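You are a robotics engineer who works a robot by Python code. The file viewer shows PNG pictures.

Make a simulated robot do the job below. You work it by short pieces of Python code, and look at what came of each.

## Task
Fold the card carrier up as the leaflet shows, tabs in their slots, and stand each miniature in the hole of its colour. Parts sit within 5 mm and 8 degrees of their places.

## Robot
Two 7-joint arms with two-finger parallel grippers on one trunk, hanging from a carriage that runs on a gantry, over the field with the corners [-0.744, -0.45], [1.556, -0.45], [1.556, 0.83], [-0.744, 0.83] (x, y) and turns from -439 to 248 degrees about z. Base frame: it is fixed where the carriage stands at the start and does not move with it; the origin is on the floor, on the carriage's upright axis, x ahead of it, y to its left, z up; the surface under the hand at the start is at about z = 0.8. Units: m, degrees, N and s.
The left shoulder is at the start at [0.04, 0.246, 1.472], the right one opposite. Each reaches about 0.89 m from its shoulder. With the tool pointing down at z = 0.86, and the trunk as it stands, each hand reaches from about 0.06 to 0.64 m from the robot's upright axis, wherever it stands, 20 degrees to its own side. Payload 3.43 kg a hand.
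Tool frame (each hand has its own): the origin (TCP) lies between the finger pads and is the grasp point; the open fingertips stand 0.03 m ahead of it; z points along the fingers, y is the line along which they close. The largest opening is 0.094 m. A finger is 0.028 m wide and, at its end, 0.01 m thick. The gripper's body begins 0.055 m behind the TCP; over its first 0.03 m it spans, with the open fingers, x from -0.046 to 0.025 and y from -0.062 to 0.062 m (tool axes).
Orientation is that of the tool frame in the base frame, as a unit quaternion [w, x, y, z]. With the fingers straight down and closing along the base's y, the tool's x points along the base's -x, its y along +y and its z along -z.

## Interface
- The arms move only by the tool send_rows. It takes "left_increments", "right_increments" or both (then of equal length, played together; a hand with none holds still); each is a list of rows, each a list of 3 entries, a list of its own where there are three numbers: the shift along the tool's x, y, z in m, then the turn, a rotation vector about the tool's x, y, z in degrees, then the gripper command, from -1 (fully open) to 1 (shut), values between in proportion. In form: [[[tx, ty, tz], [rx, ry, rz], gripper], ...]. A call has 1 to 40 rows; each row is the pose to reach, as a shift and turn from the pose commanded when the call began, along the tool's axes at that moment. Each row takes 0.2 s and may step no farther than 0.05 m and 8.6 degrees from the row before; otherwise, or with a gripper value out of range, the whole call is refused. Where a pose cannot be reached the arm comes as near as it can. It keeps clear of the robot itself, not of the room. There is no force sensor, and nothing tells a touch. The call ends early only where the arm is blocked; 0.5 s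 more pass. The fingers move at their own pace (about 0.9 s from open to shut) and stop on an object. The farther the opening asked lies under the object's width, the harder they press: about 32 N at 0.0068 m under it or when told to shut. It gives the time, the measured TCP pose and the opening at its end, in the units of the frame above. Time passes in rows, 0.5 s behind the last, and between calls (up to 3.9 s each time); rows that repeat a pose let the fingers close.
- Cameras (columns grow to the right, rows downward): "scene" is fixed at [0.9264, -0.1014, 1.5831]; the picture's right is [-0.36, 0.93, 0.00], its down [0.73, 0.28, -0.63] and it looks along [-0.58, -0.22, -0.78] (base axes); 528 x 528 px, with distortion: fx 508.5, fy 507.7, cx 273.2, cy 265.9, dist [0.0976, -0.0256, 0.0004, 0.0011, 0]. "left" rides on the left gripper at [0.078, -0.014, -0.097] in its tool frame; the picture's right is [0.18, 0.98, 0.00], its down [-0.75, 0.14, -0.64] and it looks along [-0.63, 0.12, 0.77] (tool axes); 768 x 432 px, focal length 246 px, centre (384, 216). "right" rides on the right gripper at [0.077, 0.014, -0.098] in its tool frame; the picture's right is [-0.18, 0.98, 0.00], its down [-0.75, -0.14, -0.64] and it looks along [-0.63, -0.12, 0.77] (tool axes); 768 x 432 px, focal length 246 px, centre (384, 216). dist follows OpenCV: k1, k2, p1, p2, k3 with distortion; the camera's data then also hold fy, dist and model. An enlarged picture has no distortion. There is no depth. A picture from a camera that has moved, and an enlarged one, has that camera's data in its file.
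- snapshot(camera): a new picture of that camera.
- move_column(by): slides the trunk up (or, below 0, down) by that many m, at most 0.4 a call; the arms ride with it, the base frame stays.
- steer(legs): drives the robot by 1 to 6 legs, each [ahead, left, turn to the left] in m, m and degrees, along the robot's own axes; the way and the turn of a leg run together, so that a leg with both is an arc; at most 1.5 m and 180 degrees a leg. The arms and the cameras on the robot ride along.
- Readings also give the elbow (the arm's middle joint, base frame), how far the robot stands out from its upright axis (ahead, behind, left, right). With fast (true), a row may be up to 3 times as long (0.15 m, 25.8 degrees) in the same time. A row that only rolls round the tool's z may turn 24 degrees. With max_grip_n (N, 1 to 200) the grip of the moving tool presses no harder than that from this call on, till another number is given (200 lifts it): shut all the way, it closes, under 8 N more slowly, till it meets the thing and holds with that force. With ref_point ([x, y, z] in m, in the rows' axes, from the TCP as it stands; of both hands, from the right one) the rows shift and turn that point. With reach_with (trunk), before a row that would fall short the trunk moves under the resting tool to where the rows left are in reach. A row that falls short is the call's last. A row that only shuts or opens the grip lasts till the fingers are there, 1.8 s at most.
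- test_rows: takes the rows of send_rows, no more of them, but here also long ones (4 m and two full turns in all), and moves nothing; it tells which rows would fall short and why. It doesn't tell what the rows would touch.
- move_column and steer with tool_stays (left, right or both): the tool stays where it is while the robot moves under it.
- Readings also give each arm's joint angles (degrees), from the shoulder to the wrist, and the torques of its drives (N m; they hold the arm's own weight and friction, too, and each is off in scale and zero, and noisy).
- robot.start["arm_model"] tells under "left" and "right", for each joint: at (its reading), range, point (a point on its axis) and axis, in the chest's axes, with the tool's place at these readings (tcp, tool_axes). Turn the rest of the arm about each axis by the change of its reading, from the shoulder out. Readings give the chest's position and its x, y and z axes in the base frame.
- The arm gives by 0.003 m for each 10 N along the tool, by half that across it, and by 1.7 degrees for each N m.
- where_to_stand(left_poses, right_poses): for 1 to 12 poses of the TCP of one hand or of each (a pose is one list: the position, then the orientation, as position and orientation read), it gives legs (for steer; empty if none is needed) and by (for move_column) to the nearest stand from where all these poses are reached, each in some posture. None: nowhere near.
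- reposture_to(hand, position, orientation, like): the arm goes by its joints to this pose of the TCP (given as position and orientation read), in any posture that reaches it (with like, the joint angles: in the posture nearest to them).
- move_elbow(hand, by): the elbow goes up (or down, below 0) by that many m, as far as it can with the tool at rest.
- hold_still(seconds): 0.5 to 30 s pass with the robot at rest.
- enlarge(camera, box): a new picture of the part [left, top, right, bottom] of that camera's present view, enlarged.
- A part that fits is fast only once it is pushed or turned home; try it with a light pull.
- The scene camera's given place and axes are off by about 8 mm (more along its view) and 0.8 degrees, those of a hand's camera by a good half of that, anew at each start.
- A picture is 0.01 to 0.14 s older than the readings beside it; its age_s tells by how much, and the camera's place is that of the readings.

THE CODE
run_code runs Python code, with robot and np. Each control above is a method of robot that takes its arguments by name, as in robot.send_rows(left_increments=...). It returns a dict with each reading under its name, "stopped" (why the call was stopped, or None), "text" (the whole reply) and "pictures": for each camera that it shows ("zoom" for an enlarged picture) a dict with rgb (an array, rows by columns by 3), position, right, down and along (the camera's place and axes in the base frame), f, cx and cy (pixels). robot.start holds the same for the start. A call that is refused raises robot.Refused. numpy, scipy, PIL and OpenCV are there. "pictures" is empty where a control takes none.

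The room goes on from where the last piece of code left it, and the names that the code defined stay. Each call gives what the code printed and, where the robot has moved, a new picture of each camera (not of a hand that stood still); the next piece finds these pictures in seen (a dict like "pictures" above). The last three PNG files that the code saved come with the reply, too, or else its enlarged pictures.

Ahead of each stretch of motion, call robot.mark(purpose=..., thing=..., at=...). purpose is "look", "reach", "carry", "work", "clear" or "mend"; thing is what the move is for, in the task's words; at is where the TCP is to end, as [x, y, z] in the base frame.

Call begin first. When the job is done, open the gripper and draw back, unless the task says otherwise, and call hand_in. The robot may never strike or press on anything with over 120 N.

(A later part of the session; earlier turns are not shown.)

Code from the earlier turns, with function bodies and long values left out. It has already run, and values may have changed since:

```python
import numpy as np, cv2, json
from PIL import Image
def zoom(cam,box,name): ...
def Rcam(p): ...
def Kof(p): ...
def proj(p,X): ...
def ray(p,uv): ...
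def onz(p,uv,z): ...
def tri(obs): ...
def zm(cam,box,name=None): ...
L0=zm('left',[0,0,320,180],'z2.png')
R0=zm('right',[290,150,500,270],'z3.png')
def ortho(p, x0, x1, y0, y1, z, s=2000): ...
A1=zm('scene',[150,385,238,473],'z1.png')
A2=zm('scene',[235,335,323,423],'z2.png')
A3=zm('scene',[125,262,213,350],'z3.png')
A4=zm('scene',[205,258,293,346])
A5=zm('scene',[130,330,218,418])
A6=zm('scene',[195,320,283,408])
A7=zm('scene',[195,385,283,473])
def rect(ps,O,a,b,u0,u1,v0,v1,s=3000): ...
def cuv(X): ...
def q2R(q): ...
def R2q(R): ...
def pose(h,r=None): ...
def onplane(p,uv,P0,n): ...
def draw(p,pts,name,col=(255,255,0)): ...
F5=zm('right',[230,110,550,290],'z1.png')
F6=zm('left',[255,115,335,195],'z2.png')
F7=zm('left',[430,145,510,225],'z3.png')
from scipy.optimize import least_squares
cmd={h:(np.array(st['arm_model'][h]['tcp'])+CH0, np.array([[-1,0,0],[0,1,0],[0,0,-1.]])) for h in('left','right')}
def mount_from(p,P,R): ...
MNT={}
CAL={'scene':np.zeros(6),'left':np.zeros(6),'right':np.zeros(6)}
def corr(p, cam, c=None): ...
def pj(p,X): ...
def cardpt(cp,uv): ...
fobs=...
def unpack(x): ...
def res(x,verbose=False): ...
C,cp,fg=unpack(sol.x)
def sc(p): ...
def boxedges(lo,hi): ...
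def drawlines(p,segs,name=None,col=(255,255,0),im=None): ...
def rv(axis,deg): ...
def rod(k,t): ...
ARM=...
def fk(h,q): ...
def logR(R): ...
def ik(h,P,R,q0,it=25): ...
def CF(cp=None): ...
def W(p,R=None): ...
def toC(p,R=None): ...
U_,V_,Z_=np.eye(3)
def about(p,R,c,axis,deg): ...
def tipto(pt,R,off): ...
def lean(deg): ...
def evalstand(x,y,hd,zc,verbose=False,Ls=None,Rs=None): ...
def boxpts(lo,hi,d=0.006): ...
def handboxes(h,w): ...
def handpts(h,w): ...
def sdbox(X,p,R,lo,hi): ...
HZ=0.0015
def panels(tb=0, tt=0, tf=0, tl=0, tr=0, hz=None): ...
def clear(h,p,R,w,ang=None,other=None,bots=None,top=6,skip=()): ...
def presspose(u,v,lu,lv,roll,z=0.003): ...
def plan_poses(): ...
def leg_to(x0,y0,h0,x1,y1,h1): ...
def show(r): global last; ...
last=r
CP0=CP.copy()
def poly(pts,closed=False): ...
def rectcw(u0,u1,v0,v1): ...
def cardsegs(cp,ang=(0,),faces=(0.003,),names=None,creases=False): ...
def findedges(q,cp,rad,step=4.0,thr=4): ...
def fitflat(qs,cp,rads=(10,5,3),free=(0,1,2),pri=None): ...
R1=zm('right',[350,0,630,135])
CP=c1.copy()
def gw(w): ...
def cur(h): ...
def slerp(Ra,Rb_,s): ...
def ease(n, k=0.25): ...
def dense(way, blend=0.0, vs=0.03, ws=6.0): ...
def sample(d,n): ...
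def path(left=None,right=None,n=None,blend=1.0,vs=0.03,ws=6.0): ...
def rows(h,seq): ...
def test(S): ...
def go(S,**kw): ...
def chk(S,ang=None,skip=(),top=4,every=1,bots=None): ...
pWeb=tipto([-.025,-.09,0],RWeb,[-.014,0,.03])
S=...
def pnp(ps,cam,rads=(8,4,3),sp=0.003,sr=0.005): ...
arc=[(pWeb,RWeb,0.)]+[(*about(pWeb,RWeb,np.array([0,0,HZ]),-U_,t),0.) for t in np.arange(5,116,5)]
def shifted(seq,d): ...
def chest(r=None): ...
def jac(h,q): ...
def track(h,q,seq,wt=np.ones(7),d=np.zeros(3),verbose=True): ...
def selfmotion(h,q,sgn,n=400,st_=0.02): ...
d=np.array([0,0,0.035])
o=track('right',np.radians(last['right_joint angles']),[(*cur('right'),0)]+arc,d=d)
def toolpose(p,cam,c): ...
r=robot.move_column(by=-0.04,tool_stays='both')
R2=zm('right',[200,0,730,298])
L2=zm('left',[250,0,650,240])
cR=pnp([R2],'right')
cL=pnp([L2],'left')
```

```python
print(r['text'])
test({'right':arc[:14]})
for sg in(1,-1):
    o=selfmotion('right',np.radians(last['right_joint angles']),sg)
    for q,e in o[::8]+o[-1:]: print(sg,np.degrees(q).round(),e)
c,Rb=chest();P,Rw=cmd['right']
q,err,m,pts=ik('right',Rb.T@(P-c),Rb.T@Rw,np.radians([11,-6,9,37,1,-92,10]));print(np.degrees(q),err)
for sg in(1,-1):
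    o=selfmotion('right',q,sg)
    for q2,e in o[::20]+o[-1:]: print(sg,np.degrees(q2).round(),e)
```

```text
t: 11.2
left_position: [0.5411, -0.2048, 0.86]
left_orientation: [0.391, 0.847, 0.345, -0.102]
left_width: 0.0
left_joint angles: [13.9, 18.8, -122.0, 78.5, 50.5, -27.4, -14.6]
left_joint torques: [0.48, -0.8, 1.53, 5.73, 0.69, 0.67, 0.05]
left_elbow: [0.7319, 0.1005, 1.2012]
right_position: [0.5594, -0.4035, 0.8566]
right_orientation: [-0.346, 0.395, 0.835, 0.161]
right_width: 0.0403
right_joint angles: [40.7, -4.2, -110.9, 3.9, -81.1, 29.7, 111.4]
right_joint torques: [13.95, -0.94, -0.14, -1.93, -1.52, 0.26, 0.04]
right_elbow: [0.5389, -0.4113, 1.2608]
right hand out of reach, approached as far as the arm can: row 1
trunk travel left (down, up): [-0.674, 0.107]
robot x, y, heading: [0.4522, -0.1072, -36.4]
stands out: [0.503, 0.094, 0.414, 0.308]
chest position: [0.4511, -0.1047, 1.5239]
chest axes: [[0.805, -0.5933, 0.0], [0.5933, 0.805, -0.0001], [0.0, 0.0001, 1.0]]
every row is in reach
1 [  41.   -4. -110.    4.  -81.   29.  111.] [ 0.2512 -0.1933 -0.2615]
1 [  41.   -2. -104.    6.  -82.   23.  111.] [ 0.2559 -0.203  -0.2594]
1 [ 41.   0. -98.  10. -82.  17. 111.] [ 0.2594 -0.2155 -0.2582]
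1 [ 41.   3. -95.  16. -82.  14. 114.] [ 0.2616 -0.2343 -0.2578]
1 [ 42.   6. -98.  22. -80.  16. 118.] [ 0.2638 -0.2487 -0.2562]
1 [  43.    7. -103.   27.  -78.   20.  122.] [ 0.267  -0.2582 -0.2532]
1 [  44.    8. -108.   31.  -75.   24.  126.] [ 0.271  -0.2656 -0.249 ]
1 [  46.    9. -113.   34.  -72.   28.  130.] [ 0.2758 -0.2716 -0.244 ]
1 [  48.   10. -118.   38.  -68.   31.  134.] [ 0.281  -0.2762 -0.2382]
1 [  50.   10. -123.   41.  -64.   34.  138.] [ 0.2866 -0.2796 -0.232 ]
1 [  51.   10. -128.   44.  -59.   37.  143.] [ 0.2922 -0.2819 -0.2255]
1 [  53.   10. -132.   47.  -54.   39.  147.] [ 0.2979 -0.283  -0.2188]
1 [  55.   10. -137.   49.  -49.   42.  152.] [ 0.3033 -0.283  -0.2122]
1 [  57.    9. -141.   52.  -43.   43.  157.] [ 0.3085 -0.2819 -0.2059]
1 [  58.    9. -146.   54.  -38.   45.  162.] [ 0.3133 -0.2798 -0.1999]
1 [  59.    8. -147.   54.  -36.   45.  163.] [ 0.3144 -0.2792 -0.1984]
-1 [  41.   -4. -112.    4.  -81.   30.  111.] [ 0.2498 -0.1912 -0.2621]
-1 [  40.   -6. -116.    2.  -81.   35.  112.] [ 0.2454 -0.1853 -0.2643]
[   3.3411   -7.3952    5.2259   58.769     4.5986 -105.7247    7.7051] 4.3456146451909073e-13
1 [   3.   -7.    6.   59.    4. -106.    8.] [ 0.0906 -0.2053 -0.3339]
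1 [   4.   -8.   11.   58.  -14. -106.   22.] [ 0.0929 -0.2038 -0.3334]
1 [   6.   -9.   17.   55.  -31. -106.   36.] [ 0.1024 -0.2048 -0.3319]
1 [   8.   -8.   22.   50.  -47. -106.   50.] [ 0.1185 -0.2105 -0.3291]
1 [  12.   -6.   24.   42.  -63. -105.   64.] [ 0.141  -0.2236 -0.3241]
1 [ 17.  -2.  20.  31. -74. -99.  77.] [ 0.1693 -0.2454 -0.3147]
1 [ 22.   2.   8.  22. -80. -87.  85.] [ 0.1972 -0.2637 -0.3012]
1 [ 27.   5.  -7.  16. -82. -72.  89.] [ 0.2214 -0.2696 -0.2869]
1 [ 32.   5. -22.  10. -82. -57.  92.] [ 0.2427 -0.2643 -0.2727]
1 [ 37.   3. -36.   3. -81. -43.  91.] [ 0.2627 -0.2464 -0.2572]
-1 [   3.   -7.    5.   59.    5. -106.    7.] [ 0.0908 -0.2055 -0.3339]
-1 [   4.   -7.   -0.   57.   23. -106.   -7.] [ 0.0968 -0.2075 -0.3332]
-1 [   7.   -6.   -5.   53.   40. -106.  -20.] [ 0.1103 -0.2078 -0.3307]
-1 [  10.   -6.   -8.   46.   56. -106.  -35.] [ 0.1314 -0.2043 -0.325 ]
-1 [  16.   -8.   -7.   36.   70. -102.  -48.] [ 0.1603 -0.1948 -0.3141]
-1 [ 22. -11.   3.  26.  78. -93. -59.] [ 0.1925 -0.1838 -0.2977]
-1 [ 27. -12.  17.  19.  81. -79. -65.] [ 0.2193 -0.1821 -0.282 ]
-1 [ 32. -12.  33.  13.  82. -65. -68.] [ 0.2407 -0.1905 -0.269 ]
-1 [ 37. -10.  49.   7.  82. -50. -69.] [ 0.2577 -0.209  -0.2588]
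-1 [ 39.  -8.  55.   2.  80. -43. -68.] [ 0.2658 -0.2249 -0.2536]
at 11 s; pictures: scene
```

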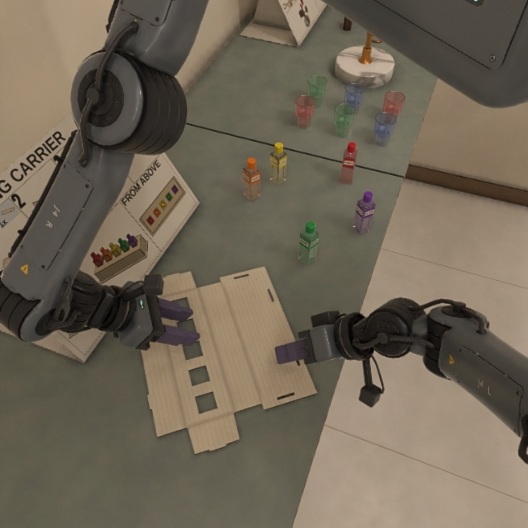

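```python
qa=np.radians(last['right_joint angles'])
def jpath(h,qa,qb,w,ang=(0,),n=11):
    c,Rb=chest();o='left' if h=='right' else 'right'
    for s in np.linspace(0,1,n):
        p,R,pts,_=fk(h,qa+(qb-qa)*s);p,R=toC(c+Rb@p,Rb@R)
        print(round(s,1),(p*1000).round(),R[:,2].round(2),clear(h,p,R,w,ang,(o,*cur(o),0.0),top=2))
jpath('right',qa,q,0.04)
for sg,i in((1,40),(1,80),(1,100)):
    qb=selfmotion('right',q,sg)[i][0];print(np.degrees(qb).round());jpath('right',qa,qb,0.04,n=7)
```

```text
0.0 [ -24. -101.   57.] [-0.    0.71 -0.71] [(22.4, 'tip+', 'top'), (22.6, 'tip-', 'top')]
0.1 [ 23. -66.  19.] [ 0.03  0.66 -0.75] [(-18.9, 'tip-', 'table'), (-8.8, 'tip+', 'table')]
0.2 [ 79. -47.  -7.] [ 0.09  0.57 -0.82] [(-48.4, 'tip-', 'table'), (-31.6, 'tip+', 'table')]
0.3 [134. -47. -20.] [ 0.16  0.45 -0.88] [(-61.4, 'tip-', 'table'), (-42.5, 'tip+', 'table')]
0.4 [175. -66. -21.] [ 0.19  0.32 -0.93] [(-60.9, 'tip-', 'table'), (-43.7, 'tip+', 'table')]
0.5 [193. -96. -15.] [ 0.17  0.21 -0.96] [(-52.4, 'tip-', 'table'), (-39.4, 'tip+', 'table')]
0.6 [ 182. -127.   -6.] [ 0.09  0.16 -0.98] [(-41.2, 'tip-', 'table'), (-33.3, 'tip+', 'table')]
0.7 [ 145. -148.    4.] [-0.02  0.19 -0.98] [(-29.7, 'tip-', 'table'), (-26.5, 'tip+', 'table')]
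0.8 [  90. -151.   16.] [-0.1   0.32 -0.94] [(-17.1, 'tip+', 'table'), (-17.1, 'tip-', 'table')]
0.9 [  30. -134.   32.] [-0.11  0.51 -0.85] [(-1.3, 'tip+', 'table'), (-1.1, 'tip+', 'front')]
1.0 [ -25. -101.   56.] [ 0.    0.71 -0.71] [(22.0, 'tip+', 'top'), (22.0, 'tip-', 'top')]
[   6.   -9.   17.   55.  -31. -106.   36.]
0.0 [ -24. -101.   57.] [-0.    0.71 -0.71] [(22.4, 'tip+', 'top'), (22.6, 'tip-', 'top')]
0.2 [ 56. -38.  18.] [ 0.05  0.67 -0.74] [(-20.4, 'tip-', 'table'), (-7.8, 'tip+', 'table')]
0.3 [140. -22.   8.] [ 0.14  0.57 -0.81] [(-34.3, 'tip-', 'table'), (-15.3, 'tip+', 'table')]
0.5 [190. -53.  15.] [ 0.18  0.44 -0.88] [(-26.2, 'tip-', 'table'), (-8.0, 'tip+', 'table')]
0.7 [ 174. -104.   26.] [ 0.12  0.38 -0.92] [(-12.9, 'tip-', 'table'), (-1.4, 'tip-', 'endL')]
0.8 [  92. -129.   36.] [ 0.01  0.47 -0.88] [(-1.3, 'tip-', 'front'), (-0.1, 'tip-', 'table')]
1.0 [ -25. -101.   56.] [ 0.    0.71 -0.71] [(22.0, 'tip+', 'top'), (22.0, 'tip-', 'top')]
[  12.   -6.   24.   42.  -63. -105.   64.]
0.0 [ -24. -101.   57.] [-0.    0.71 -0.71] [(22.4, 'tip+', 'top'), (22.6, 'tip-', 'top')]
0.2 [ 37. -42.  35.] [ 0.03  0.71 -0.7 ] [(-1.3, 'tip-', 'back'), (-0.9, 'tip-', 'table')]
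0.3 [100. -21.  31.] [ 0.08  0.68 -0.73] [(-7.5, 'tip-', 'table'), (-1.4, 'tip-', 'back')]
0.5 [140. -38.  38.] [ 0.12  0.62 -0.78] [(-1.8, 'tip-', 'table'), (-1.4, 'tip-', 'back')]
0.7 [134. -77.  46.] [ 0.11  0.57 -0.81] [(3.7, 'tip-', 'top'), (6.7, 'tip-', 'table')]
0.8 [  76. -108.   50.] [ 0.06  0.59 -0.8 ] [(10.6, 'tip-', 'top'), (13.6, 'tip-', 'table')]
1.0 [ -25. -101.   56.] [ 0.    0.71 -0.71] [(22.0, 'tip+', 'top'), (22.0, 'tip-', 'top')]
[ 17.  -2.  20.  31. -74. -99.  77.]
0.0 [ -24. -101.   57.] [-0.    0.71 -0.71] [(22.4, 'tip+', 'top'), (22.6, 'tip-', 'top')]
0.2 [ 19. -51.  40.] [ 0.01  0.72 -0.69] [(3.6, 'tip-', 'back'), (5.1, 'tip-', 'top')]
0.3 [ 63. -30.  37.] [ 0.04  0.71 -0.7 ] [(-1.5, 'tip-', 'back'), (1.5, 'tip-', 'table')]
0.5 [ 92. -38.  42.] [ 0.07  0.68 -0.73] [(1.9, 'tip-', 'back'), (4.9, 'tip-', 'table')]
0.7 [ 90. -65.  48.] [ 0.07  0.65 -0.75] [(8.1, 'tip-', 'top'), (11.1, 'tip-', 'table')]
0.8 [ 50. -93.  52.] [ 0.04  0.65 -0.76] [(14.2, 'tip-', 'top'), (17.2, 'tip-', 'table')]
1.0 [ -25. -101.   56.] [ 0.    0.71 -0.71] [(22.0, 'tip+', 'top'), (22.0, 'tip-', 'top')]
at 11 s; pictures: none, as the robot has not moved
```

```python
def force(h,r1,r0):
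    c,Rb=chest(r1);q=np.radians(r1[h+'_joint angles']);p,R,pts,axs=fk(h,q)
    tip=p+R[:,2]*0.03;J=np.cross(axs,tip-pts).T
    dt=np.array(r1[h+'_joint torques'])-r0[h+'_joint torques'];wt=1/np.array([.8,.8,.4,.4,.15,.15,.1])
    F=np.linalg.lstsq(J.T*wt[:,None],dt*wt,rcond=None)[0]
    return (Rb@F)@CF()[1]
r0_=last
pl,Rl=cur('left');pr,Rr=cur('right')
S=path(left=[(pl+[0,0,-0.031],Rl,1.)],right=[(pr+[-0.0007,-0.001,-0.0268],Rr,gw(0.04))],n=6)
test(S)
r=go(S)
print(force('left',r,r0_),force('right',r,r0_))
R2=zm('right',[200,0,730,298]);L2=zm('left',[250,0,650,240])
cR=pnp([R2],'right')
p,R=toolpose(R2,'right',cR);print((p-cur('right')[0])*1000,np.degrees(logR(R@cur('right')[1].T)))
R3=zm('right',[310,135,470,225],'z1.png');L3=zm('left',[340,110,500,230],'z2.png');S3=zm('scene',[145,290,215,360],'z3.png')
```

```text
every row is in reach
t 12.9 stopped None
left card [88.3 63.2 31.8] dev mm [ 1.4 -0.5  4.1] deg [-0.2  0.2  0.1] w 0.0 q [11.8, 16.4, -120.9, 71.0, 48.9, -23.9, -11.2] tq [0.19, 0.68, 0.63, 2.46, -0.5, -0.42, 0.13]
right card [ -23.5 -101.4   31.4] dev mm [2.2 0.9 2.1] deg [0.4 0.  0.1] w 0.0399 q [43.5, 0.2, -130.6, 20.2, -64.8, 45.5, 131.3] tq [14.09, 0.62, -0.22, -3.89, -0.65, -0.48, 0.08]
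chest [0.4529, -0.1046, 1.52] [0.4522, -0.1071, -36.4]
[ -0.639   -1.0898 -10.3173] [-0.3085 -3.0614 -4.4169]
right med 0.47 dc [-0.0006  0.0003  0.0016 -0.0022 -0.0002 -0.0004]
[1.117  0.9767 0.8216] [ 0.2165 -0.1214  0.2274]
at 13 s; pictures: scene, right, left, z1.png, z2.png, z3.png
```

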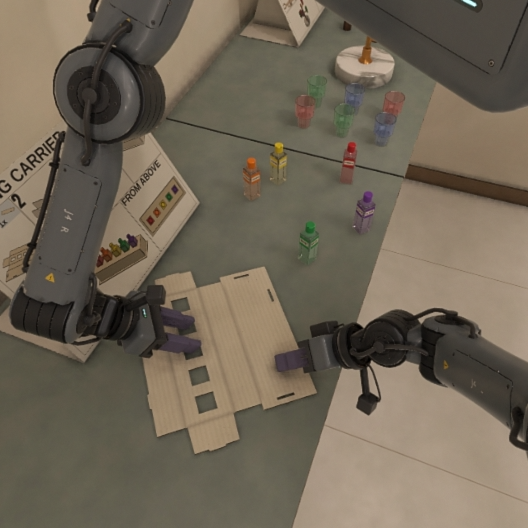

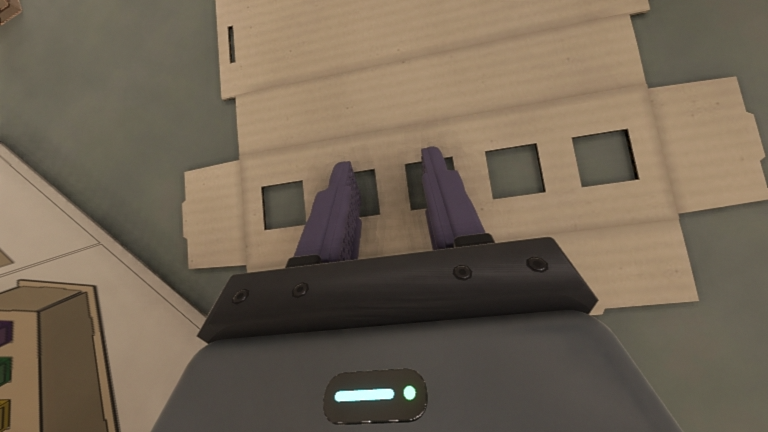

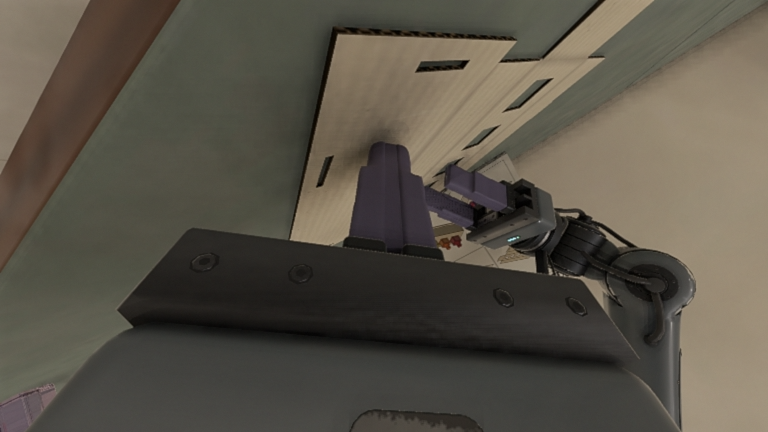

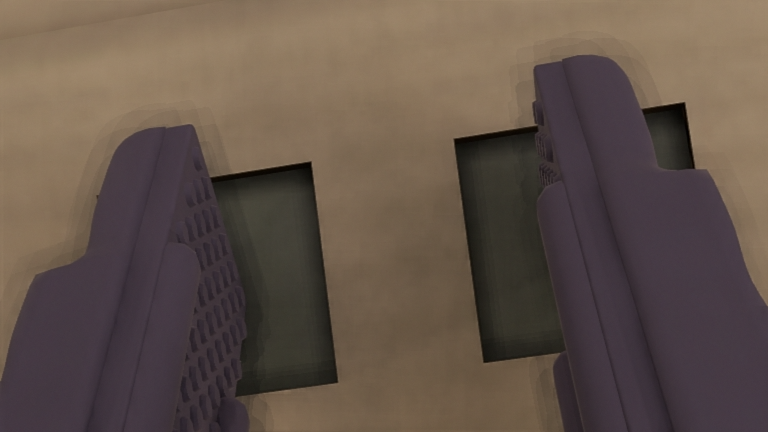

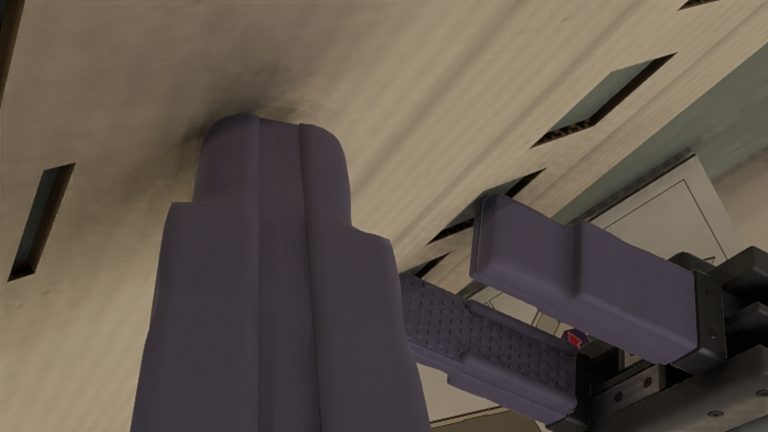

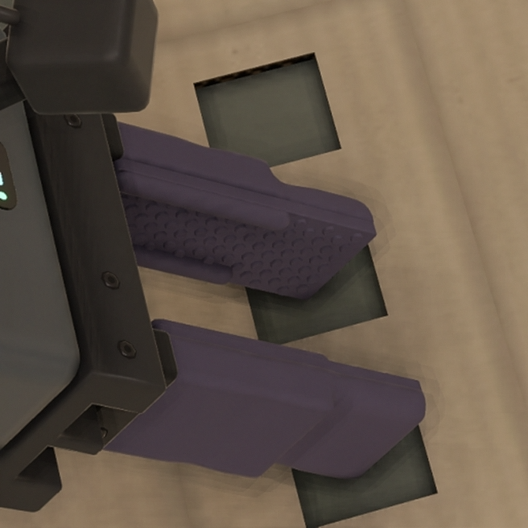

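```python
robot.mark(purpose='work',thing='card carrier, back wall',at=[float(x) for x in W(about(*cur('right'),np.array([0,0,HZ]),-U_,100)[0])])
pr,Rr=cur('right');pW0,RW0=pr+[0,0.0005,0.0008],Rr
r=go({'right':[(pr,Rr,1.),(pr,Rr,1.)]},max_grip_n=15)
HC=np.array([0,0.0003,0.0018])
def arcseq(p,R,c,axis,a0,a1,n,g): return [(*about(p,R,c,axis,a0+(a1-a0)*s),g) for s in ease(n)]
if 0.014<r['right_width']<0.024:
    r=go({'right':arcseq(pW0,RW0,HC,-U_,0,20,7,1.)})
L3=zm('left',[320,60,560,240],'z2.png');S3=zm('scene',[120,255,330,465],'z3.png')
```

```text
t 14.8 stopped None
left card [88.2 63.1 31.8] dev mm [ 1.4 -0.6  4.1] deg [-0.2  0.2  0.1] w 0.0 q [11.8, 16.4, -120.9, 71.1, 48.9, -24.0, -11.3] tq [1.48, 0.67, 0.83, 2.32, -0.53, -0.38, 0.17]
right card [ -24.6 -103.4   31.5] dev mm [ 1.1 -1.1  2.2] deg [ 0.2 -0.1  0. ] w 0.0182 q [43.5, 0.3, -129.6, 20.0, -65.2, 44.7, 130.9] tq [12.81, -0.43, -0.07, -3.06, -0.63, -0.16, 0.05]
chest [0.453, -0.1048, 1.5198] [0.4522, -0.1071, -36.4]
t 16.5 stopped None
left card [88.  62.8 31.8] dev mm [ 1.1 -0.9  4.1] deg [-0.2  0.2  0.1] w 0.0 q [11.8, 16.3, -120.8, 70.8, 48.8, -23.9, -11.1] tq [0.77, 0.98, 0.72, 2.58, -0.33, -0.32, 0.08]
right card [-23.4 -86.9  62. ] dev mm [ 2.3 -0.9 -1.3] deg [-0.1 -0.1 -0.1] w 0.0179 q [41.0, 30.0, -95.9, 74.8, -62.1, -11.4, 144.6] tq [10.73, 2.55, 4.38, 3.99, -0.83, 0.62, 0.04]
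chest [0.4515, -0.1058, 1.5218] [0.4522, -0.1072, -36.4]
at 17 s; pictures: scene, right, z2.png, z3.png
```

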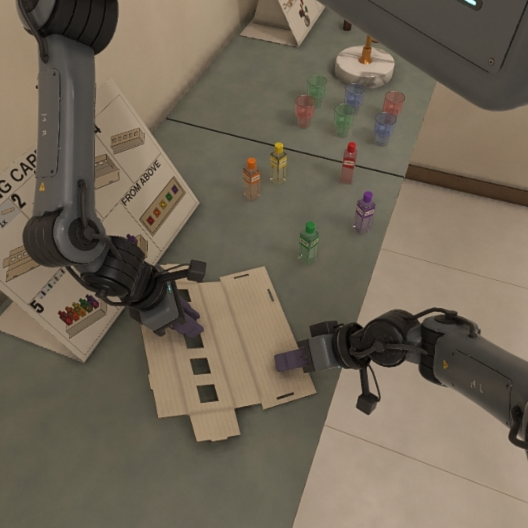

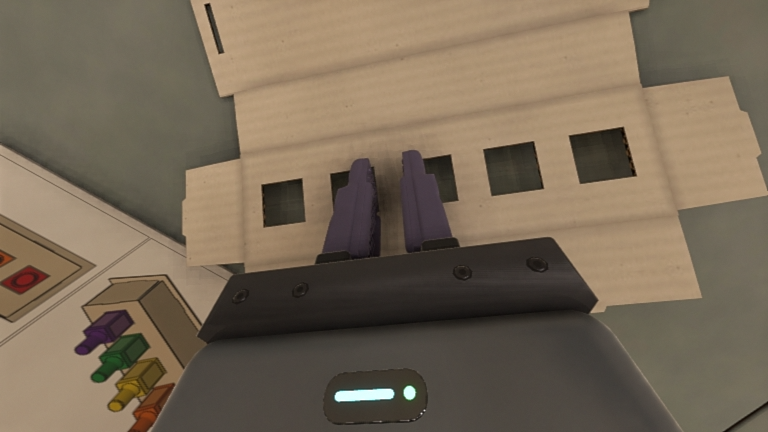

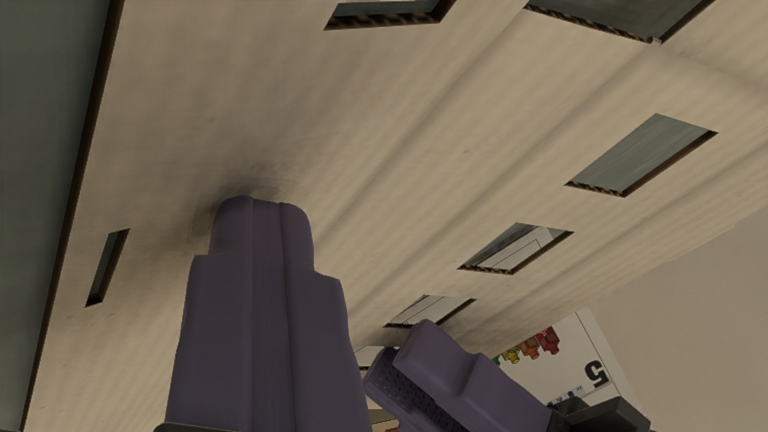

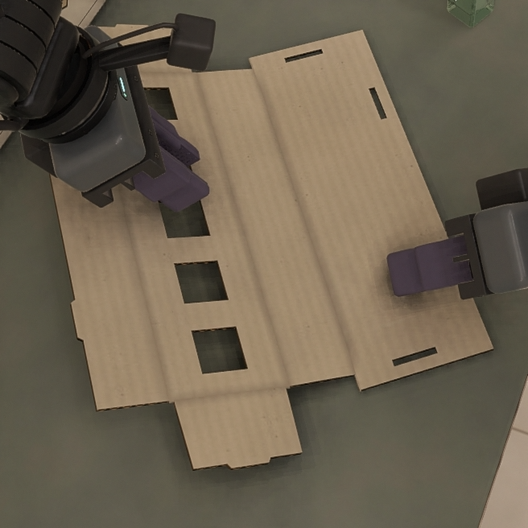

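```python
def arcat(t): return (*about(pW0,RW0,HC,-U_,t),1.)
q=np.radians(last['right_joint angles'])
lo,hi=ARM['right']['rng'].T
for th in(55,60,65,70):
    q1=track('right',q,[arcat(t) for t in np.arange(20,th+1,5)])[-1][0]
    sm=selfmotion('right',q1,1);zs=np.array([e[2] for _,e in sm]);i=zs.argmin()
    t=track('right',sm[i][0],[arcat(t) for t in np.arange(th,113,4)])
    print(th,np.degrees(q1).round(),zs[0].round(3),zs[::15].round(3),'min',np.degrees(sm[i][0]).round(),'end',np.degrees(t[-1][0]).round(),round(max(x[1] for x in t),4))
```

```text
55 [  37.   40. -109.  107.  -33.  -61.  148.] -0.23 [-0.23  -0.242 -0.251 -0.259 -0.266 -0.273 -0.278 -0.284 -0.289 -0.292 -0.294 -0.293 -0.289 -0.28  -0.268] min [-31.  17. -34. 108.  29. -63.  25.] end [-34.   4. -55.  62.  75.  17.  39.] 0.0
60 [  39.   38. -117.  109.  -22.  -67.  144.] -0.229 [-0.229 -0.238 -0.245 -0.252 -0.26  -0.267 -0.274 -0.281 -0.286 -0.29  -0.29  -0.287 -0.28  -0.269 -0.254] min [-28.  24. -45. 108.  37. -59.  29.] end [-31.   4. -61.  58.  80.  13.  44.] 0.0
65 [  43.   34. -127.  109.  -11.  -73.  144.] -0.228 [-0.228 -0.234 -0.241 -0.249 -0.257 -0.266 -0.274 -0.281 -0.286 -0.29  -0.29  -0.287 -0.28  -0.27  -0.256 -0.24 ] min [-22.  30. -59. 107.  48. -56.  34.] end [-27.   9. -72.  62.  84.   1.  43.] 0.0018
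70 [  46.   28. -137.  109.   -4.  -79.  147.] -0.23 [-0.23  -0.228] min [  47.   27. -137.  109.   -4.  -79.  148.] end [  27.    1. -147.   78.  -11. -115.  172.] 0.0287
at 17 s; pictures: none, as the robot has not moved
```

```python
r=go({'right':arcseq(pW0,RW0,HC,-U_,20,55,9,1.)})
if r['right_width']>0.014 and not r['stopped']:
    r=robot.move_elbow(hand='right',by=-0.08);show(r);print(r['text'])
    test({'right':[arcat(t) for t in np.arange(58,116,4)]})
S3=zm('scene',[120,235,330,445],'z3.png')
```

```text
t 18.6 stopped None
left card [86.2 62.1 31.2] dev mm [-0.6 -1.6  3.5] deg [-0.3  0.3  0.1] w 0.0 q [11.8, 16.2, -120.8, 70.6, 48.8, -23.8, -11.1] tq [-0.02, 1.13, 1.13, 2.72, -0.44, -0.44, 0.2]
right card [-23.6 -35.2 101.8] dev mm [ 2.1 -0.1  0.1] deg [-0.2 -0.1 -0. ] w 0.0179 q [36.8, 39.5, -108.5, 107.3, -32.5, -61.2, 147.3] tq [5.37, 3.06, 2.38, 5.62, -0.34, 0.27, 0.03]
chest [0.4517, -0.1058, 1.5221] [0.4522, -0.1071, -36.4]
t 20.7 stopped None
left card [86.2 61.9 31.2] dev mm [-0.6 -1.8  3.5] deg [-0.3  0.3  0.1] w 0.0 q [11.8, 16.2, -120.8, 70.6, 48.9, -23.8, -11.1] tq [0.58, 1.1, 0.9, 2.86, -0.53, -0.34, 0.07]
right card [-23.3 -36.1 101.7] dev mm [ 2.4 -1.   0. ] deg [-0.1  0.1  0.1] w 0.0179 q [-18.2, 33.9, -50.4, 108.4, 10.7, -67.3, 62.3] tq [-1.35, 2.66, -0.81, 6.46, -0.46, -0.16, -0.01]
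chest [0.4516, -0.1059, 1.5219] [0.4522, -0.1072, -36.4]
t: 20.7
left_position: [0.5406, -0.2068, 0.8317]
left_orientation: [0.394, 0.846, 0.345, -0.103]
left_width: 0.0
left_joint angles: [11.8, 16.2, -120.8, 70.6, 48.9, -23.8, -11.1]
left_joint torques: [0.58, 1.1, 0.9, 2.86, -0.53, -0.34, 0.07]
left_elbow: [0.7138, 0.0931, 1.1912]
right_position: [0.5178, -0.352, 0.9022]
right_orientation: [0.079, 0.426, 0.901, -0.038]
right_width: 0.0179
right_joint angles: [-18.2, 33.9, -50.4, 108.4, 10.7, -67.3, 62.3]
right_joint torques: [-1.35, 2.66, -0.81, 6.46, -0.46, -0.16, -0.01]
right_elbow: [0.179, -0.4208, 1.235]
right hand out of reach, approached as far as the arm can: row 1
trunk travel left (down, up): [-0.674, 0.107]
robot x, y, heading: [0.4522, -0.1072, -36.4]
stands out: [0.249, 0.105, 0.4, 0.495]
chest position: [0.4516, -0.1059, 1.5219]
chest axes: [[0.805, -0.5932, 0.0003], [0.5932, 0.805, 0.0001], [-0.0003, 0.0, 1.0]]
every row is in reach
at 21 s; pictures: scene, right, z3.png
```

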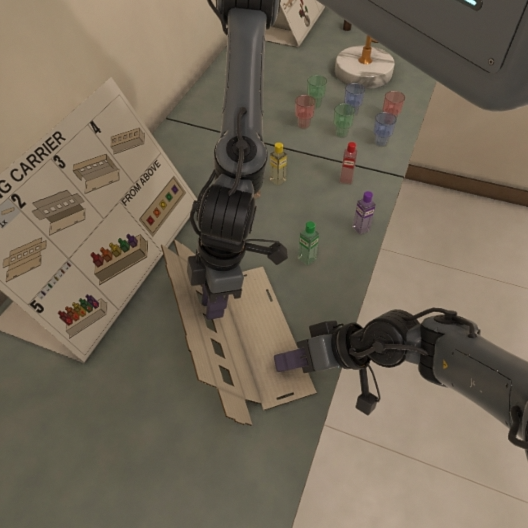

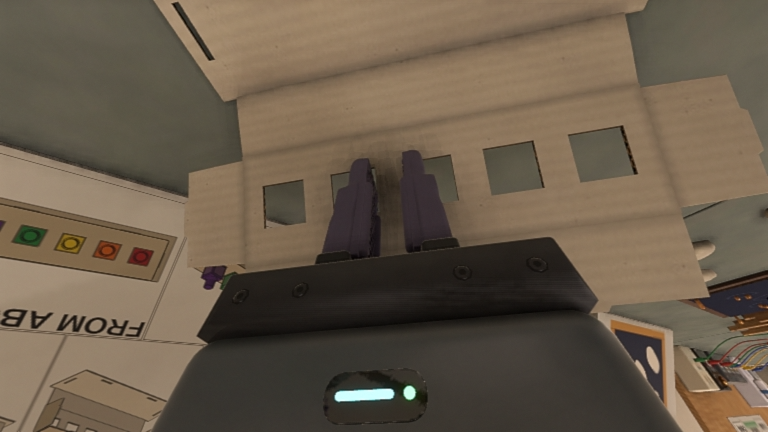

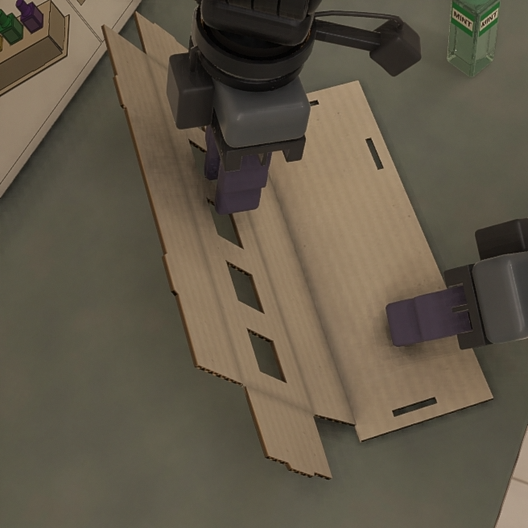

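```python
S={'right':arcseq(pW0,RW0,HC,-U_,55,104,11,1.)}
chk(S,lambda i:(55+49*ease(11)[i],),skip=[('tip','top'),('tip','floor')],every=3,top=5)
r=go(S)
R4=zm('right',[150,0,768,348]);S3=zm('scene',[160,235,370,445],'z3.png');L3=zm('left',[250,0,768,291],'z2.png')
```

```text
right 11 [((14.3, 9), ('fin+', 'top')), ((14.3, 9), ('fin-', 'top')), ((21.1, 9), ('fin+', 'front')), ((21.1, 9), ('fin-', 'front')), ((21.1, 9), ('tip+', 'front'))]
t 23.2 stopped None
left card [88.  63.2 30.8] dev mm [ 1.2 -0.5  3.1] deg [-0.3  0.3  0.1] w 0.0 q [11.8, 16.3, -120.9, 70.8, 48.8, -23.8, -11.1] tq [0.53, 1.5, 0.7, 2.32, -0.55, -0.54, 0.15]
right card [-24.3  50.3  92. ] dev mm [ 1.4 -2.2 -2. ] deg [ 0.3  0.2 -0. ] w 0.0179 q [-24.7, 14.4, -76.2, 71.5, 83.4, -8.4, 38.9] tq [-5.98, -2.77, -4.48, 5.34, 0.82, 1.28, -0.03]
chest [0.4514, -0.1059, 1.5214] [0.4522, -0.1071, -36.4]
at 23 s; pictures: scene, right, z3.png, z2.png
```

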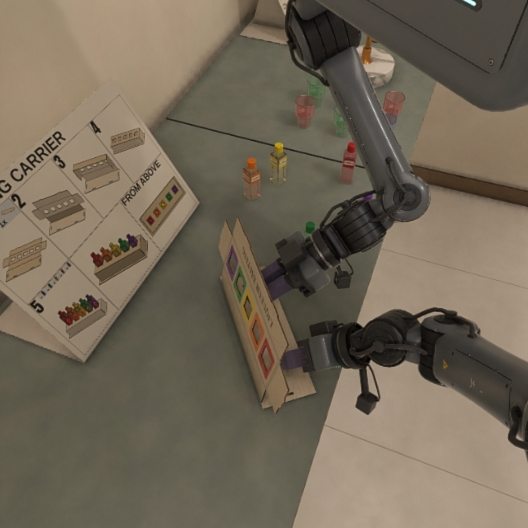

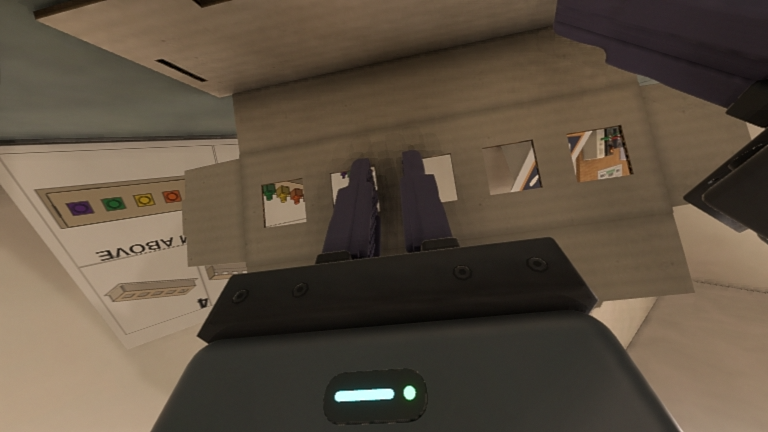

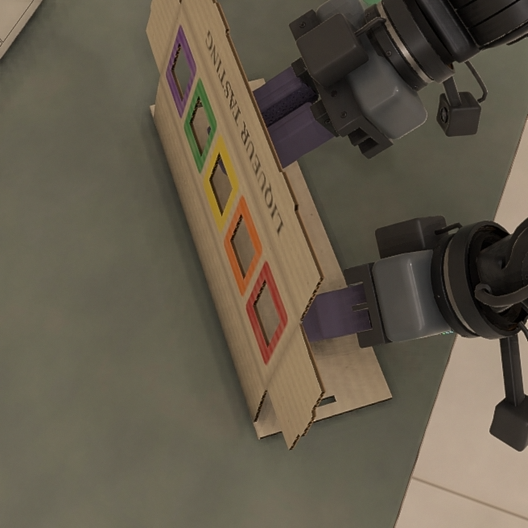

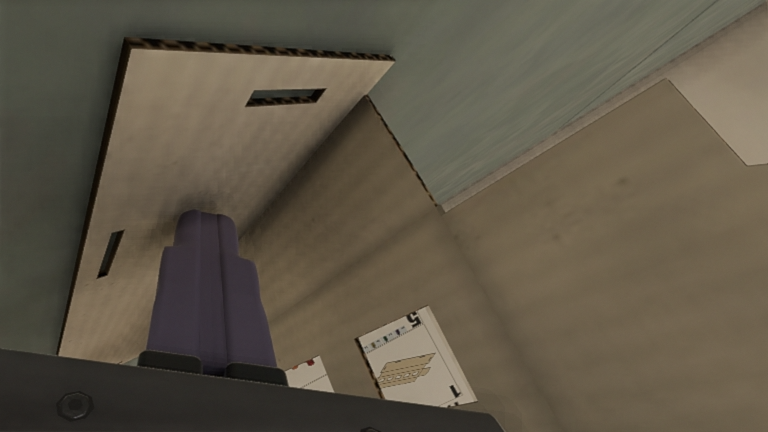

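```python
G1=zm('left',[350,125,430,170],'z1.png');G2=zm('right',[340,135,440,191],'z2.png')
print(G1['f'],G2['f'])
```

```text
2363.0 1890.4
at 23 s; pictures: z1.png, z2.png
```

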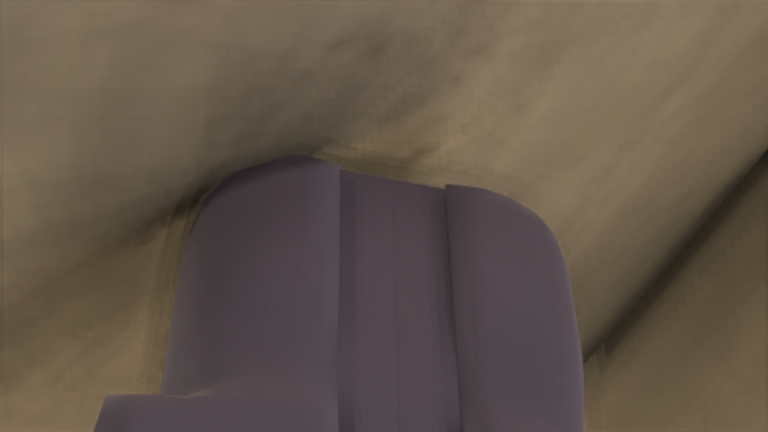

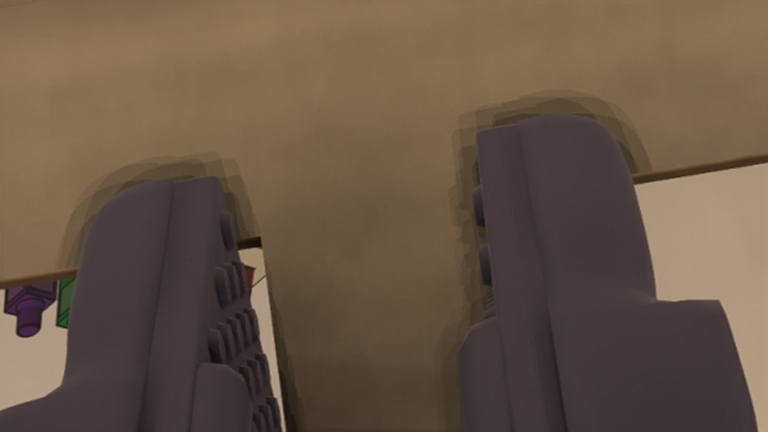

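```python
def intool(p,cam):
    q=dict(p);q['position']=MNT[cam][0];q['right'],q['down'],q['along']=MNT[cam][1];return q
CPs=CP.copy()
shots=[('scene',[A1,A2,A3,A4,A5,A6,A7],0,CP0,CAL['scene']),('left',[L0],0,CP0,CAL['left']),('right',[R0],0,CP0,CAL['right']),('right',[R1],1,CP,CAL['right']),('right',[R2],1,CP,cR),('left',[L2],1,CP,cL)]
E=[]
for cam,ps,fr,cp_,c_ in shots:
    if ps[0] is L2:
        c_=pnp([L2],'left',rads=(12,8,4,3))
    for p in ps:
        o_=findedges(corr(p,cam,c_),cp_,4,step=6)
        E.append((cam,p,fr,np.array([o[0] for o in o_]),np.array([o[1] for o in o_]),np.array([o[2] for o in o_]),[id(s[1][0]) for s in shots].index(id(ps[0]))))
own=[('left',F6,.0471,(399,62),1,-1),('left',F6,.0471,(408,316),-1,-1),('left',F7,.0471,(417,79),1,1),('left',F7,.0471,(316,293),-1,1),
('right',F5,.047,(184,140),1,-1),('right',F5,.047,(221,222),-1,-1),('right',F5,.047,(575,74),1,1),('right',F5,.047,(571,172),-1,1),
('right',R3,.02,(193,125),1,-1),('right',R3,.02,(246,297),-1,-1),('right',R3,.02,(534,66),1,1),('right',G2,.009,(219,177),1,-1),('right',G2,.009,(477,133),1,1),('left',G1,0,(392,179),1,0)]
def res2(x,verbose=False):
    C={'scene':x[0:6],'left':x[6:12],'right':x[12:18]};cp0=x[18:23];fg=x[23:27];cp1=cp0.copy();cp1[:3]+=x[27:30];nu=x[30:].reshape(-1,6);r=[]
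    for cam,p,fr,m,px,nn,k in E:
        q=corr(p,cam,C[cam]+(nu[k-1] if k else 0));X=cardpt(cp1 if fr else cp0,m);d=np.linalg.norm(X-q['position'],axis=1)
        e=((pj(q,X)-px)*nn).sum(1)*d/q['f']/0.0005;e=np.clip(e,-2,2)*0.5;r+=list(e)
        if verbose: print(cam,len(e),np.median(np.abs(e)).round(2))
    for cam,p,w,px,sx,sy in own:
        q=corr(intool(p,cam),cam,C[cam]);X=np.array([sx*fg[0]+fg[3],sy*(w+fg[1]),fg[2]]);e=(pj(q,X)[0]-px)*0.15/q['f']/0.0003;r+=list(e)
        if verbose: print(cam,'tip',e)
    for cam,p,(P,R),w,px,sx,sy in fobs[8:]:
        q=corr(p,cam,C[cam]);X=P+R@np.array([sx*fg[0]+fg[3],sy*(w+fg[1]),fg[2]]);d=np.linalg.norm(X-q['position'])
        e=(pj(q,X)[0]-px)*d/q['f']/0.001;r+=list(e)
        if verbose: print(cam,'tip',e)
    r+=list(C['scene']/[.008,.008,.014,.014,.014,.014])
    for h in('left','right'): r+=list(C[h]/[.005,.005,.007,.008,.008,.008])
    r+=[(fg[0]-0.0135)/0.001,(fg[1]-0.0003)/0.0005,(fg[2]-0.03)/0.001,fg[3]/0.003,(cp0[4]-1)/0.01]
    r+=list(x[27:30]/[.003,.003,.004])+list((nu/[.0007,.0007,.0007,.002,.002,.002]).ravel())
    return np.array(r)
x0=np.r_[CAL['scene'],CAL['left'],CAL['right'],CP0,fg,CP[:3]-CP0[:3],np.zeros(30)]
x0[30+18:30+24]=cR-CAL['right'];x0[30+24:30+30]=c_-CAL['left']
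sol=least_squares(res2,x0,x_scale=0.001);x=sol.x;res2(x,True)
sd=np.sqrt(np.diag(np.linalg.inv(sol.jac.T@sol.jac)))
print(x[:18].reshape(3,6),'\n',x[18:23],x[23:27],x[27:30],'\n',x[30:].reshape(-1,6),'\n',sd[:30])
```

```text
left med 0.25 dc [-0.0024  0.0024  0.0029 -0.0062  0.0026 -0.0006]
scene 57 0.16
scene 59 0.17
scene 99 0.2
scene 63 0.23
scene 94 0.14
scene 43 0.2
scene 52 0.14
left 182 0.23
right 151 0.2
right 207 0.3
right 146 0.24
left 180 0.13
left tip [0.3827 0.3916]
left tip [-0.0108 -1.285 ]
left tip [-0.3057  0.4972]
left tip [ 0.0013 -0.6704]
right tip [ 0.4103 -0.6584]
right tip [0.0983 1.6239]
right tip [ 0.3608 -0.3305]
right tip [ 0.2004 -0.1101]
right tip [ 0.1095 -0.6301]
right tip [-0.0227  1.2446]
right tip [-0.3115  0.1893]
right tip [-0.0483 -0.5191]
right tip [-0.4158 -0.2724]
left tip [0.0516 0.7226]
scene tip [-0.7263 -0.8584]
scene tip [ 0.3517 -0.6634]
scene tip [-0.6862  0.1019]
scene tip [-0.515   0.4245]
scene tip [-0.3425 -0.4454]
[[ 0.0045  0.0138 -0.0075  0.0116  0.0086 -0.0033]
 [-0.0014  0.0057  0.0098 -0.0001 -0.0003 -0.0071]
 [-0.0025  0.0027 -0.0028 -0.0036  0.0012 -0.0057]] 
 [ 0.5141 -0.3096  0.6864  0.8035  1.0013] [0.0135 0.0008 0.0303 0.0004] [0.0009 0.0001 0.0001] 
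 [[-0.0003  0.0001 -0.0009  0.0016 -0.0005 -0.    ]
 [-0.0008  0.      0.0004  0.0002 -0.0005 -0.0002]
 [ 0.0002 -0.0003  0.0004  0.0011  0.0003  0.0008]
 [-0.      0.     -0.0002 -0.0008 -0.0007 -0.0004]
 [-0.      0.0003  0.0001 -0.0019  0.0004 -0.0012]] 
 [0.0016 0.0015 0.0016 0.0014 0.0018 0.0015 0.0003 0.0006 0.0008 0.0018 0.0019 0.0015 0.0003 0.0006 0.0008 0.0018 0.0016 0.0016 0.0008 0.0006 0.0015
 0.0007 0.0016 0.0001 0.0001 0.0007 0.0006 0.0009 0.0009 0.0018]
at 23 s; pictures: none, as the robot has not moved
```

```python
wW=W(pW0,RW0);wH=W(HC)
CAL={'scene':x[0:6].copy(),'left':x[6:12].copy(),'right':x[12:18].copy()}
CAL['scene'][:3]+=Rcam(S3)@np.array([x[27],x[28],0])
CP=x[18:23].copy();CP[:3]+=x[27:30];CP[4]=1;CP1=CP.copy()
pW0,RW0=toC(*wW);HC=toC(wH);print(HC)
def mpt(cp,ang,k,m):
    T=panels(*ang)[k];o,Rc=CF(cp);return o+Rc@(T[0]+T[1]@(np.array(m,float)/1000))
def fitang(obs,cp,ang,free=(0,1,2,5,6,7,8,9),sang=20,spos=0.01,verbose=True):
    # obs: (corrected picture, pixel, panel, flat point in mm)
    v0=np.r_[cp,np.radians(ang)];free=list(free);sg=np.array([spos,spos,spos*8,0.002,0.01]+[np.radians(sang)]*5)
    def f(x):
        v=v0.copy();v[free]=x;r=[]
        for q,px,k,m in obs:
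            X=mpt(v[:5],np.degrees(v[5:]),k,m);r+=list((pj(q,X)[0]-px)*np.linalg.norm(X-q['position'])/q['f']/0.0005)
        return np.r_[r,((v-v0)/sg)[free]]
    s=least_squares(f,v0[free],x_scale=0.001,loss='soft_l1',f_scale=2);v=v0.copy();v[free]=s.x
    sd=np.zeros(10);sd[free]=np.sqrt(np.diag(np.linalg.inv(s.jac.T@s.jac)))
    if verbose:
        print('res mm',(np.linalg.norm(s.fun[:2*len(obs)].reshape(-1,2),axis=1)*0.5).round(1))
        print('shift',(toC([v[0],v[1],v[3]-0.003])*1000).round(1),'yaw',np.degrees(v[2]-CP[2]).round(2),'ang',np.degrees(v[5:]).round(1),'sd',np.degrees(sd[5:]).round(1))
    return v[:5],np.degrees(v[5:])
def over(q,cp,ang,name,faces=(0,0.003),names=None):
    im=q['rgb'].copy()
    for z,col in zip(faces,((0,255,255),(255,255,0))):
        sg=[(a_,b_) for a_,b_ in cardsegs(cp,ang,(z,),names) if min((a_-q['position'])@q['along'],(b_-q['position'])@q['along'])>0.01]
        im=drawlines(q,sg,None,col,im)
    Image.fromarray(im).save(name)
over(sc(S3),CP,(104,),'z1.png');over(corr(L3,'left'),CP,(104,),'z2.png');over(corr(R4,'right'),CP,(104,),'z3.png')
```

```text
[-0.0014  0.0017  0.0018]
at 23 s; pictures: z1.png, z2.png, z3.png
```

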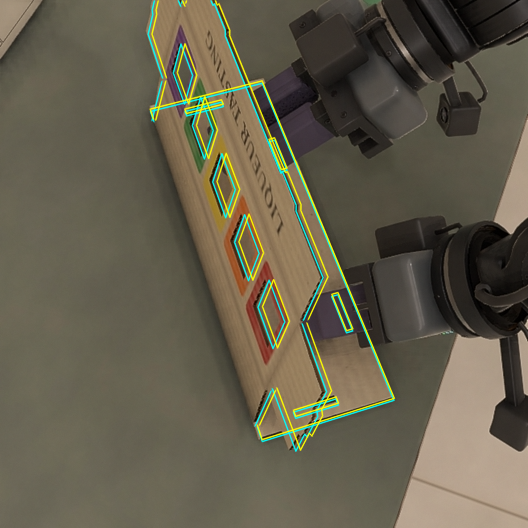

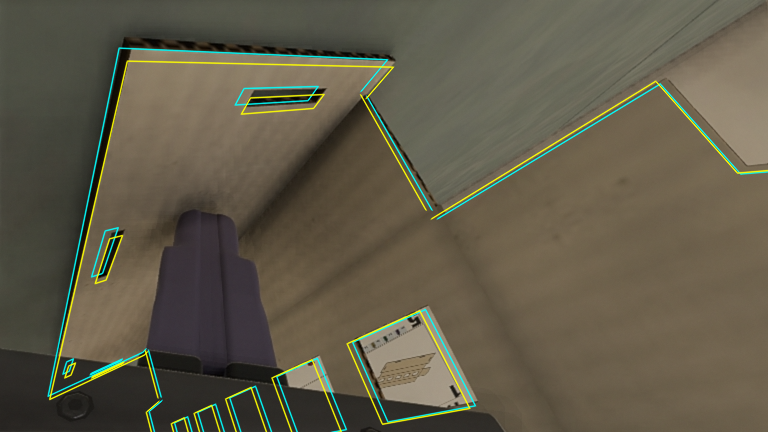

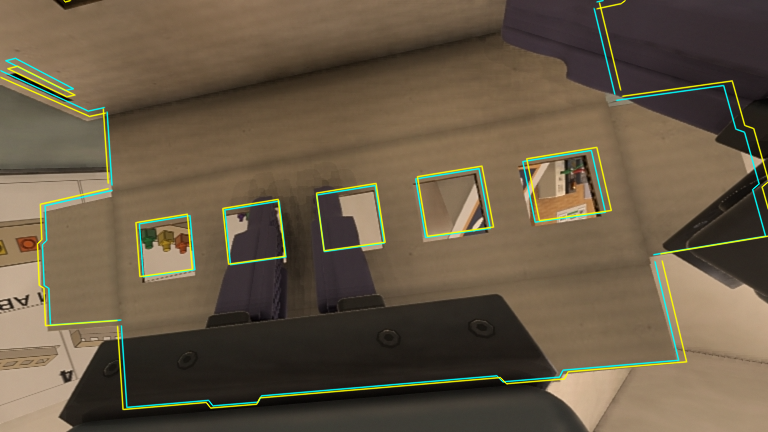

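```python
pr,Rr=cur('right')
r=go({'right':[(pr,Rr,gw(0.04)),(pr,Rr,gw(0.04))]})
R4=zm('right',[150,0,768,348]);S3=zm('scene',[160,235,370,445],'z3.png');L3=zm('left',[250,0,768,291])
over(sc(S3),CP,(90,),'z1.png');over(corr(L3,'left'),CP,(90,),'z2.png')
```

```text
t 24.2 stopped None
left card [86.7 64.6 30.7] dev mm [ 1.1 -0.4  3. ] deg [-0.2  0.3  0. ] w 0.0 q [11.8, 16.3, -120.8, 70.8, 48.8, -23.8, -11.1] tq [0.78, 2.1, 0.91, 2.19, -0.3, -0.66, 0.1]
right card [-25.4  54.5  94.8] dev mm [1.6 0.5 0.8] deg [ 0.3  0.2 -0. ] w 0.0401 q [-24.8, 14.5, -76.3, 71.7, 83.6, -8.4, 38.8] tq [-5.55, -1.15, -3.56, 4.27, 1.03, 0.62, 0.04]
chest [0.4514, -0.1058, 1.5214] [0.4522, -0.1071, -36.4]
at 24 s; pictures: scene, right, z3.png, z1.png, z2.png
```

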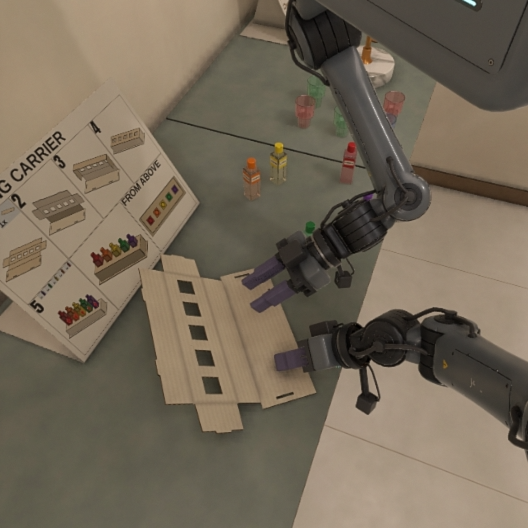

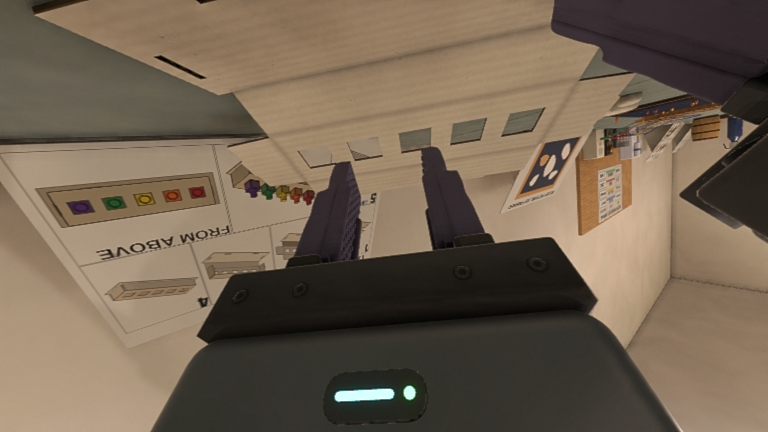

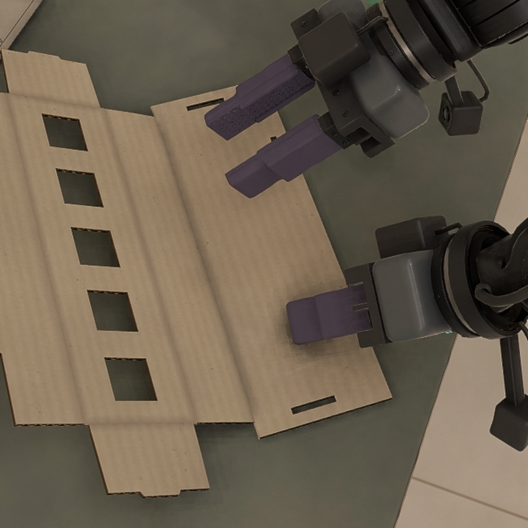

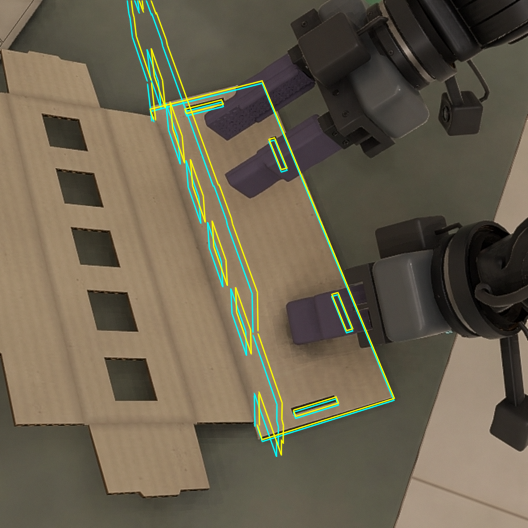

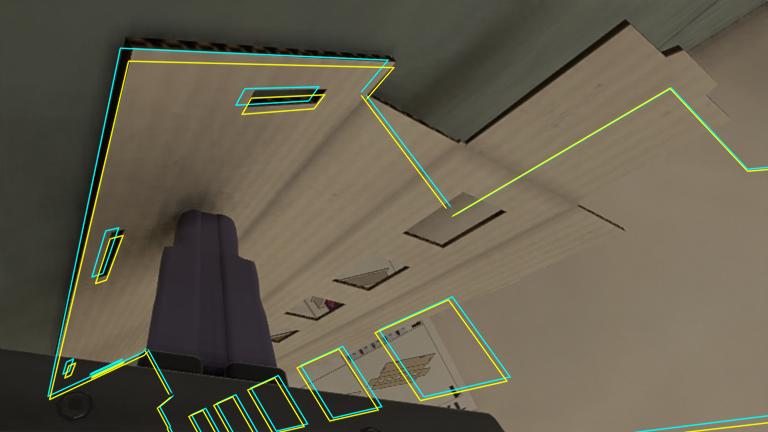

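```python
S5=zm('scene',[130,240,340,450],'z3.png');q=sc(S3);ql=corr(L3,'left')
ob=[(q,(391,398),'floor',(140.5,90.3,3)),(q,(259,437),'floor',(140.5,0,3)),(q,(151,105),'floor',(-140.5,0,3)),
(q,(105,357),'top',(85,-100,3)),(q,(150,358),'top',(85,-70,3)),(q,(157,401),'top',(115,-70,3)),(q,(112,401),'top',(115,-100,3)),
(q,(42,114),'top',(-115,-100,3)),(q,(81,120),'top',(-115,-70,3)),(q,(88,151),'top',(-85,-70,3)),
(q,(16,423),'front',(130,-168.5,3)),(q,(108,491),'endL',(173.5,-120,3)),(q,(208,487),'endL',(173.5,-50,3)),(q,(85,63),'endR',(-173.5,-50,3)),
(ql,(132,50),'floor',(140.5,90.3,3)),(ql,(394,61),'floor',(140.5,0,3)),(ql,(631,24),'endL',(173.5,-50,3)),(ql,(624,230),'front',(130,-168.5,3))]
cpn,ang=fitang(ob,CP,(30,0,0,0,0))
over(sc(S5),cpn,ang,'z1.png');over(ql,cpn,ang,'z2.png')
```

```text
res mm [1.  1.5 2.2 0.5 2.3 1.  2.7 0.6 1.3 0.3 3.  1.6 2.2 1.6 2.  3.  3.3 1. ]
shift [-0.4 -0.2  0. ] yaw -0.54 ang [35.3 -1.6 -5.6 -1.3  1. ] sd [0.9 1.6 1.9 1.1 1.6]
at 24 s; pictures: z3.png, z1.png, z2.png
```

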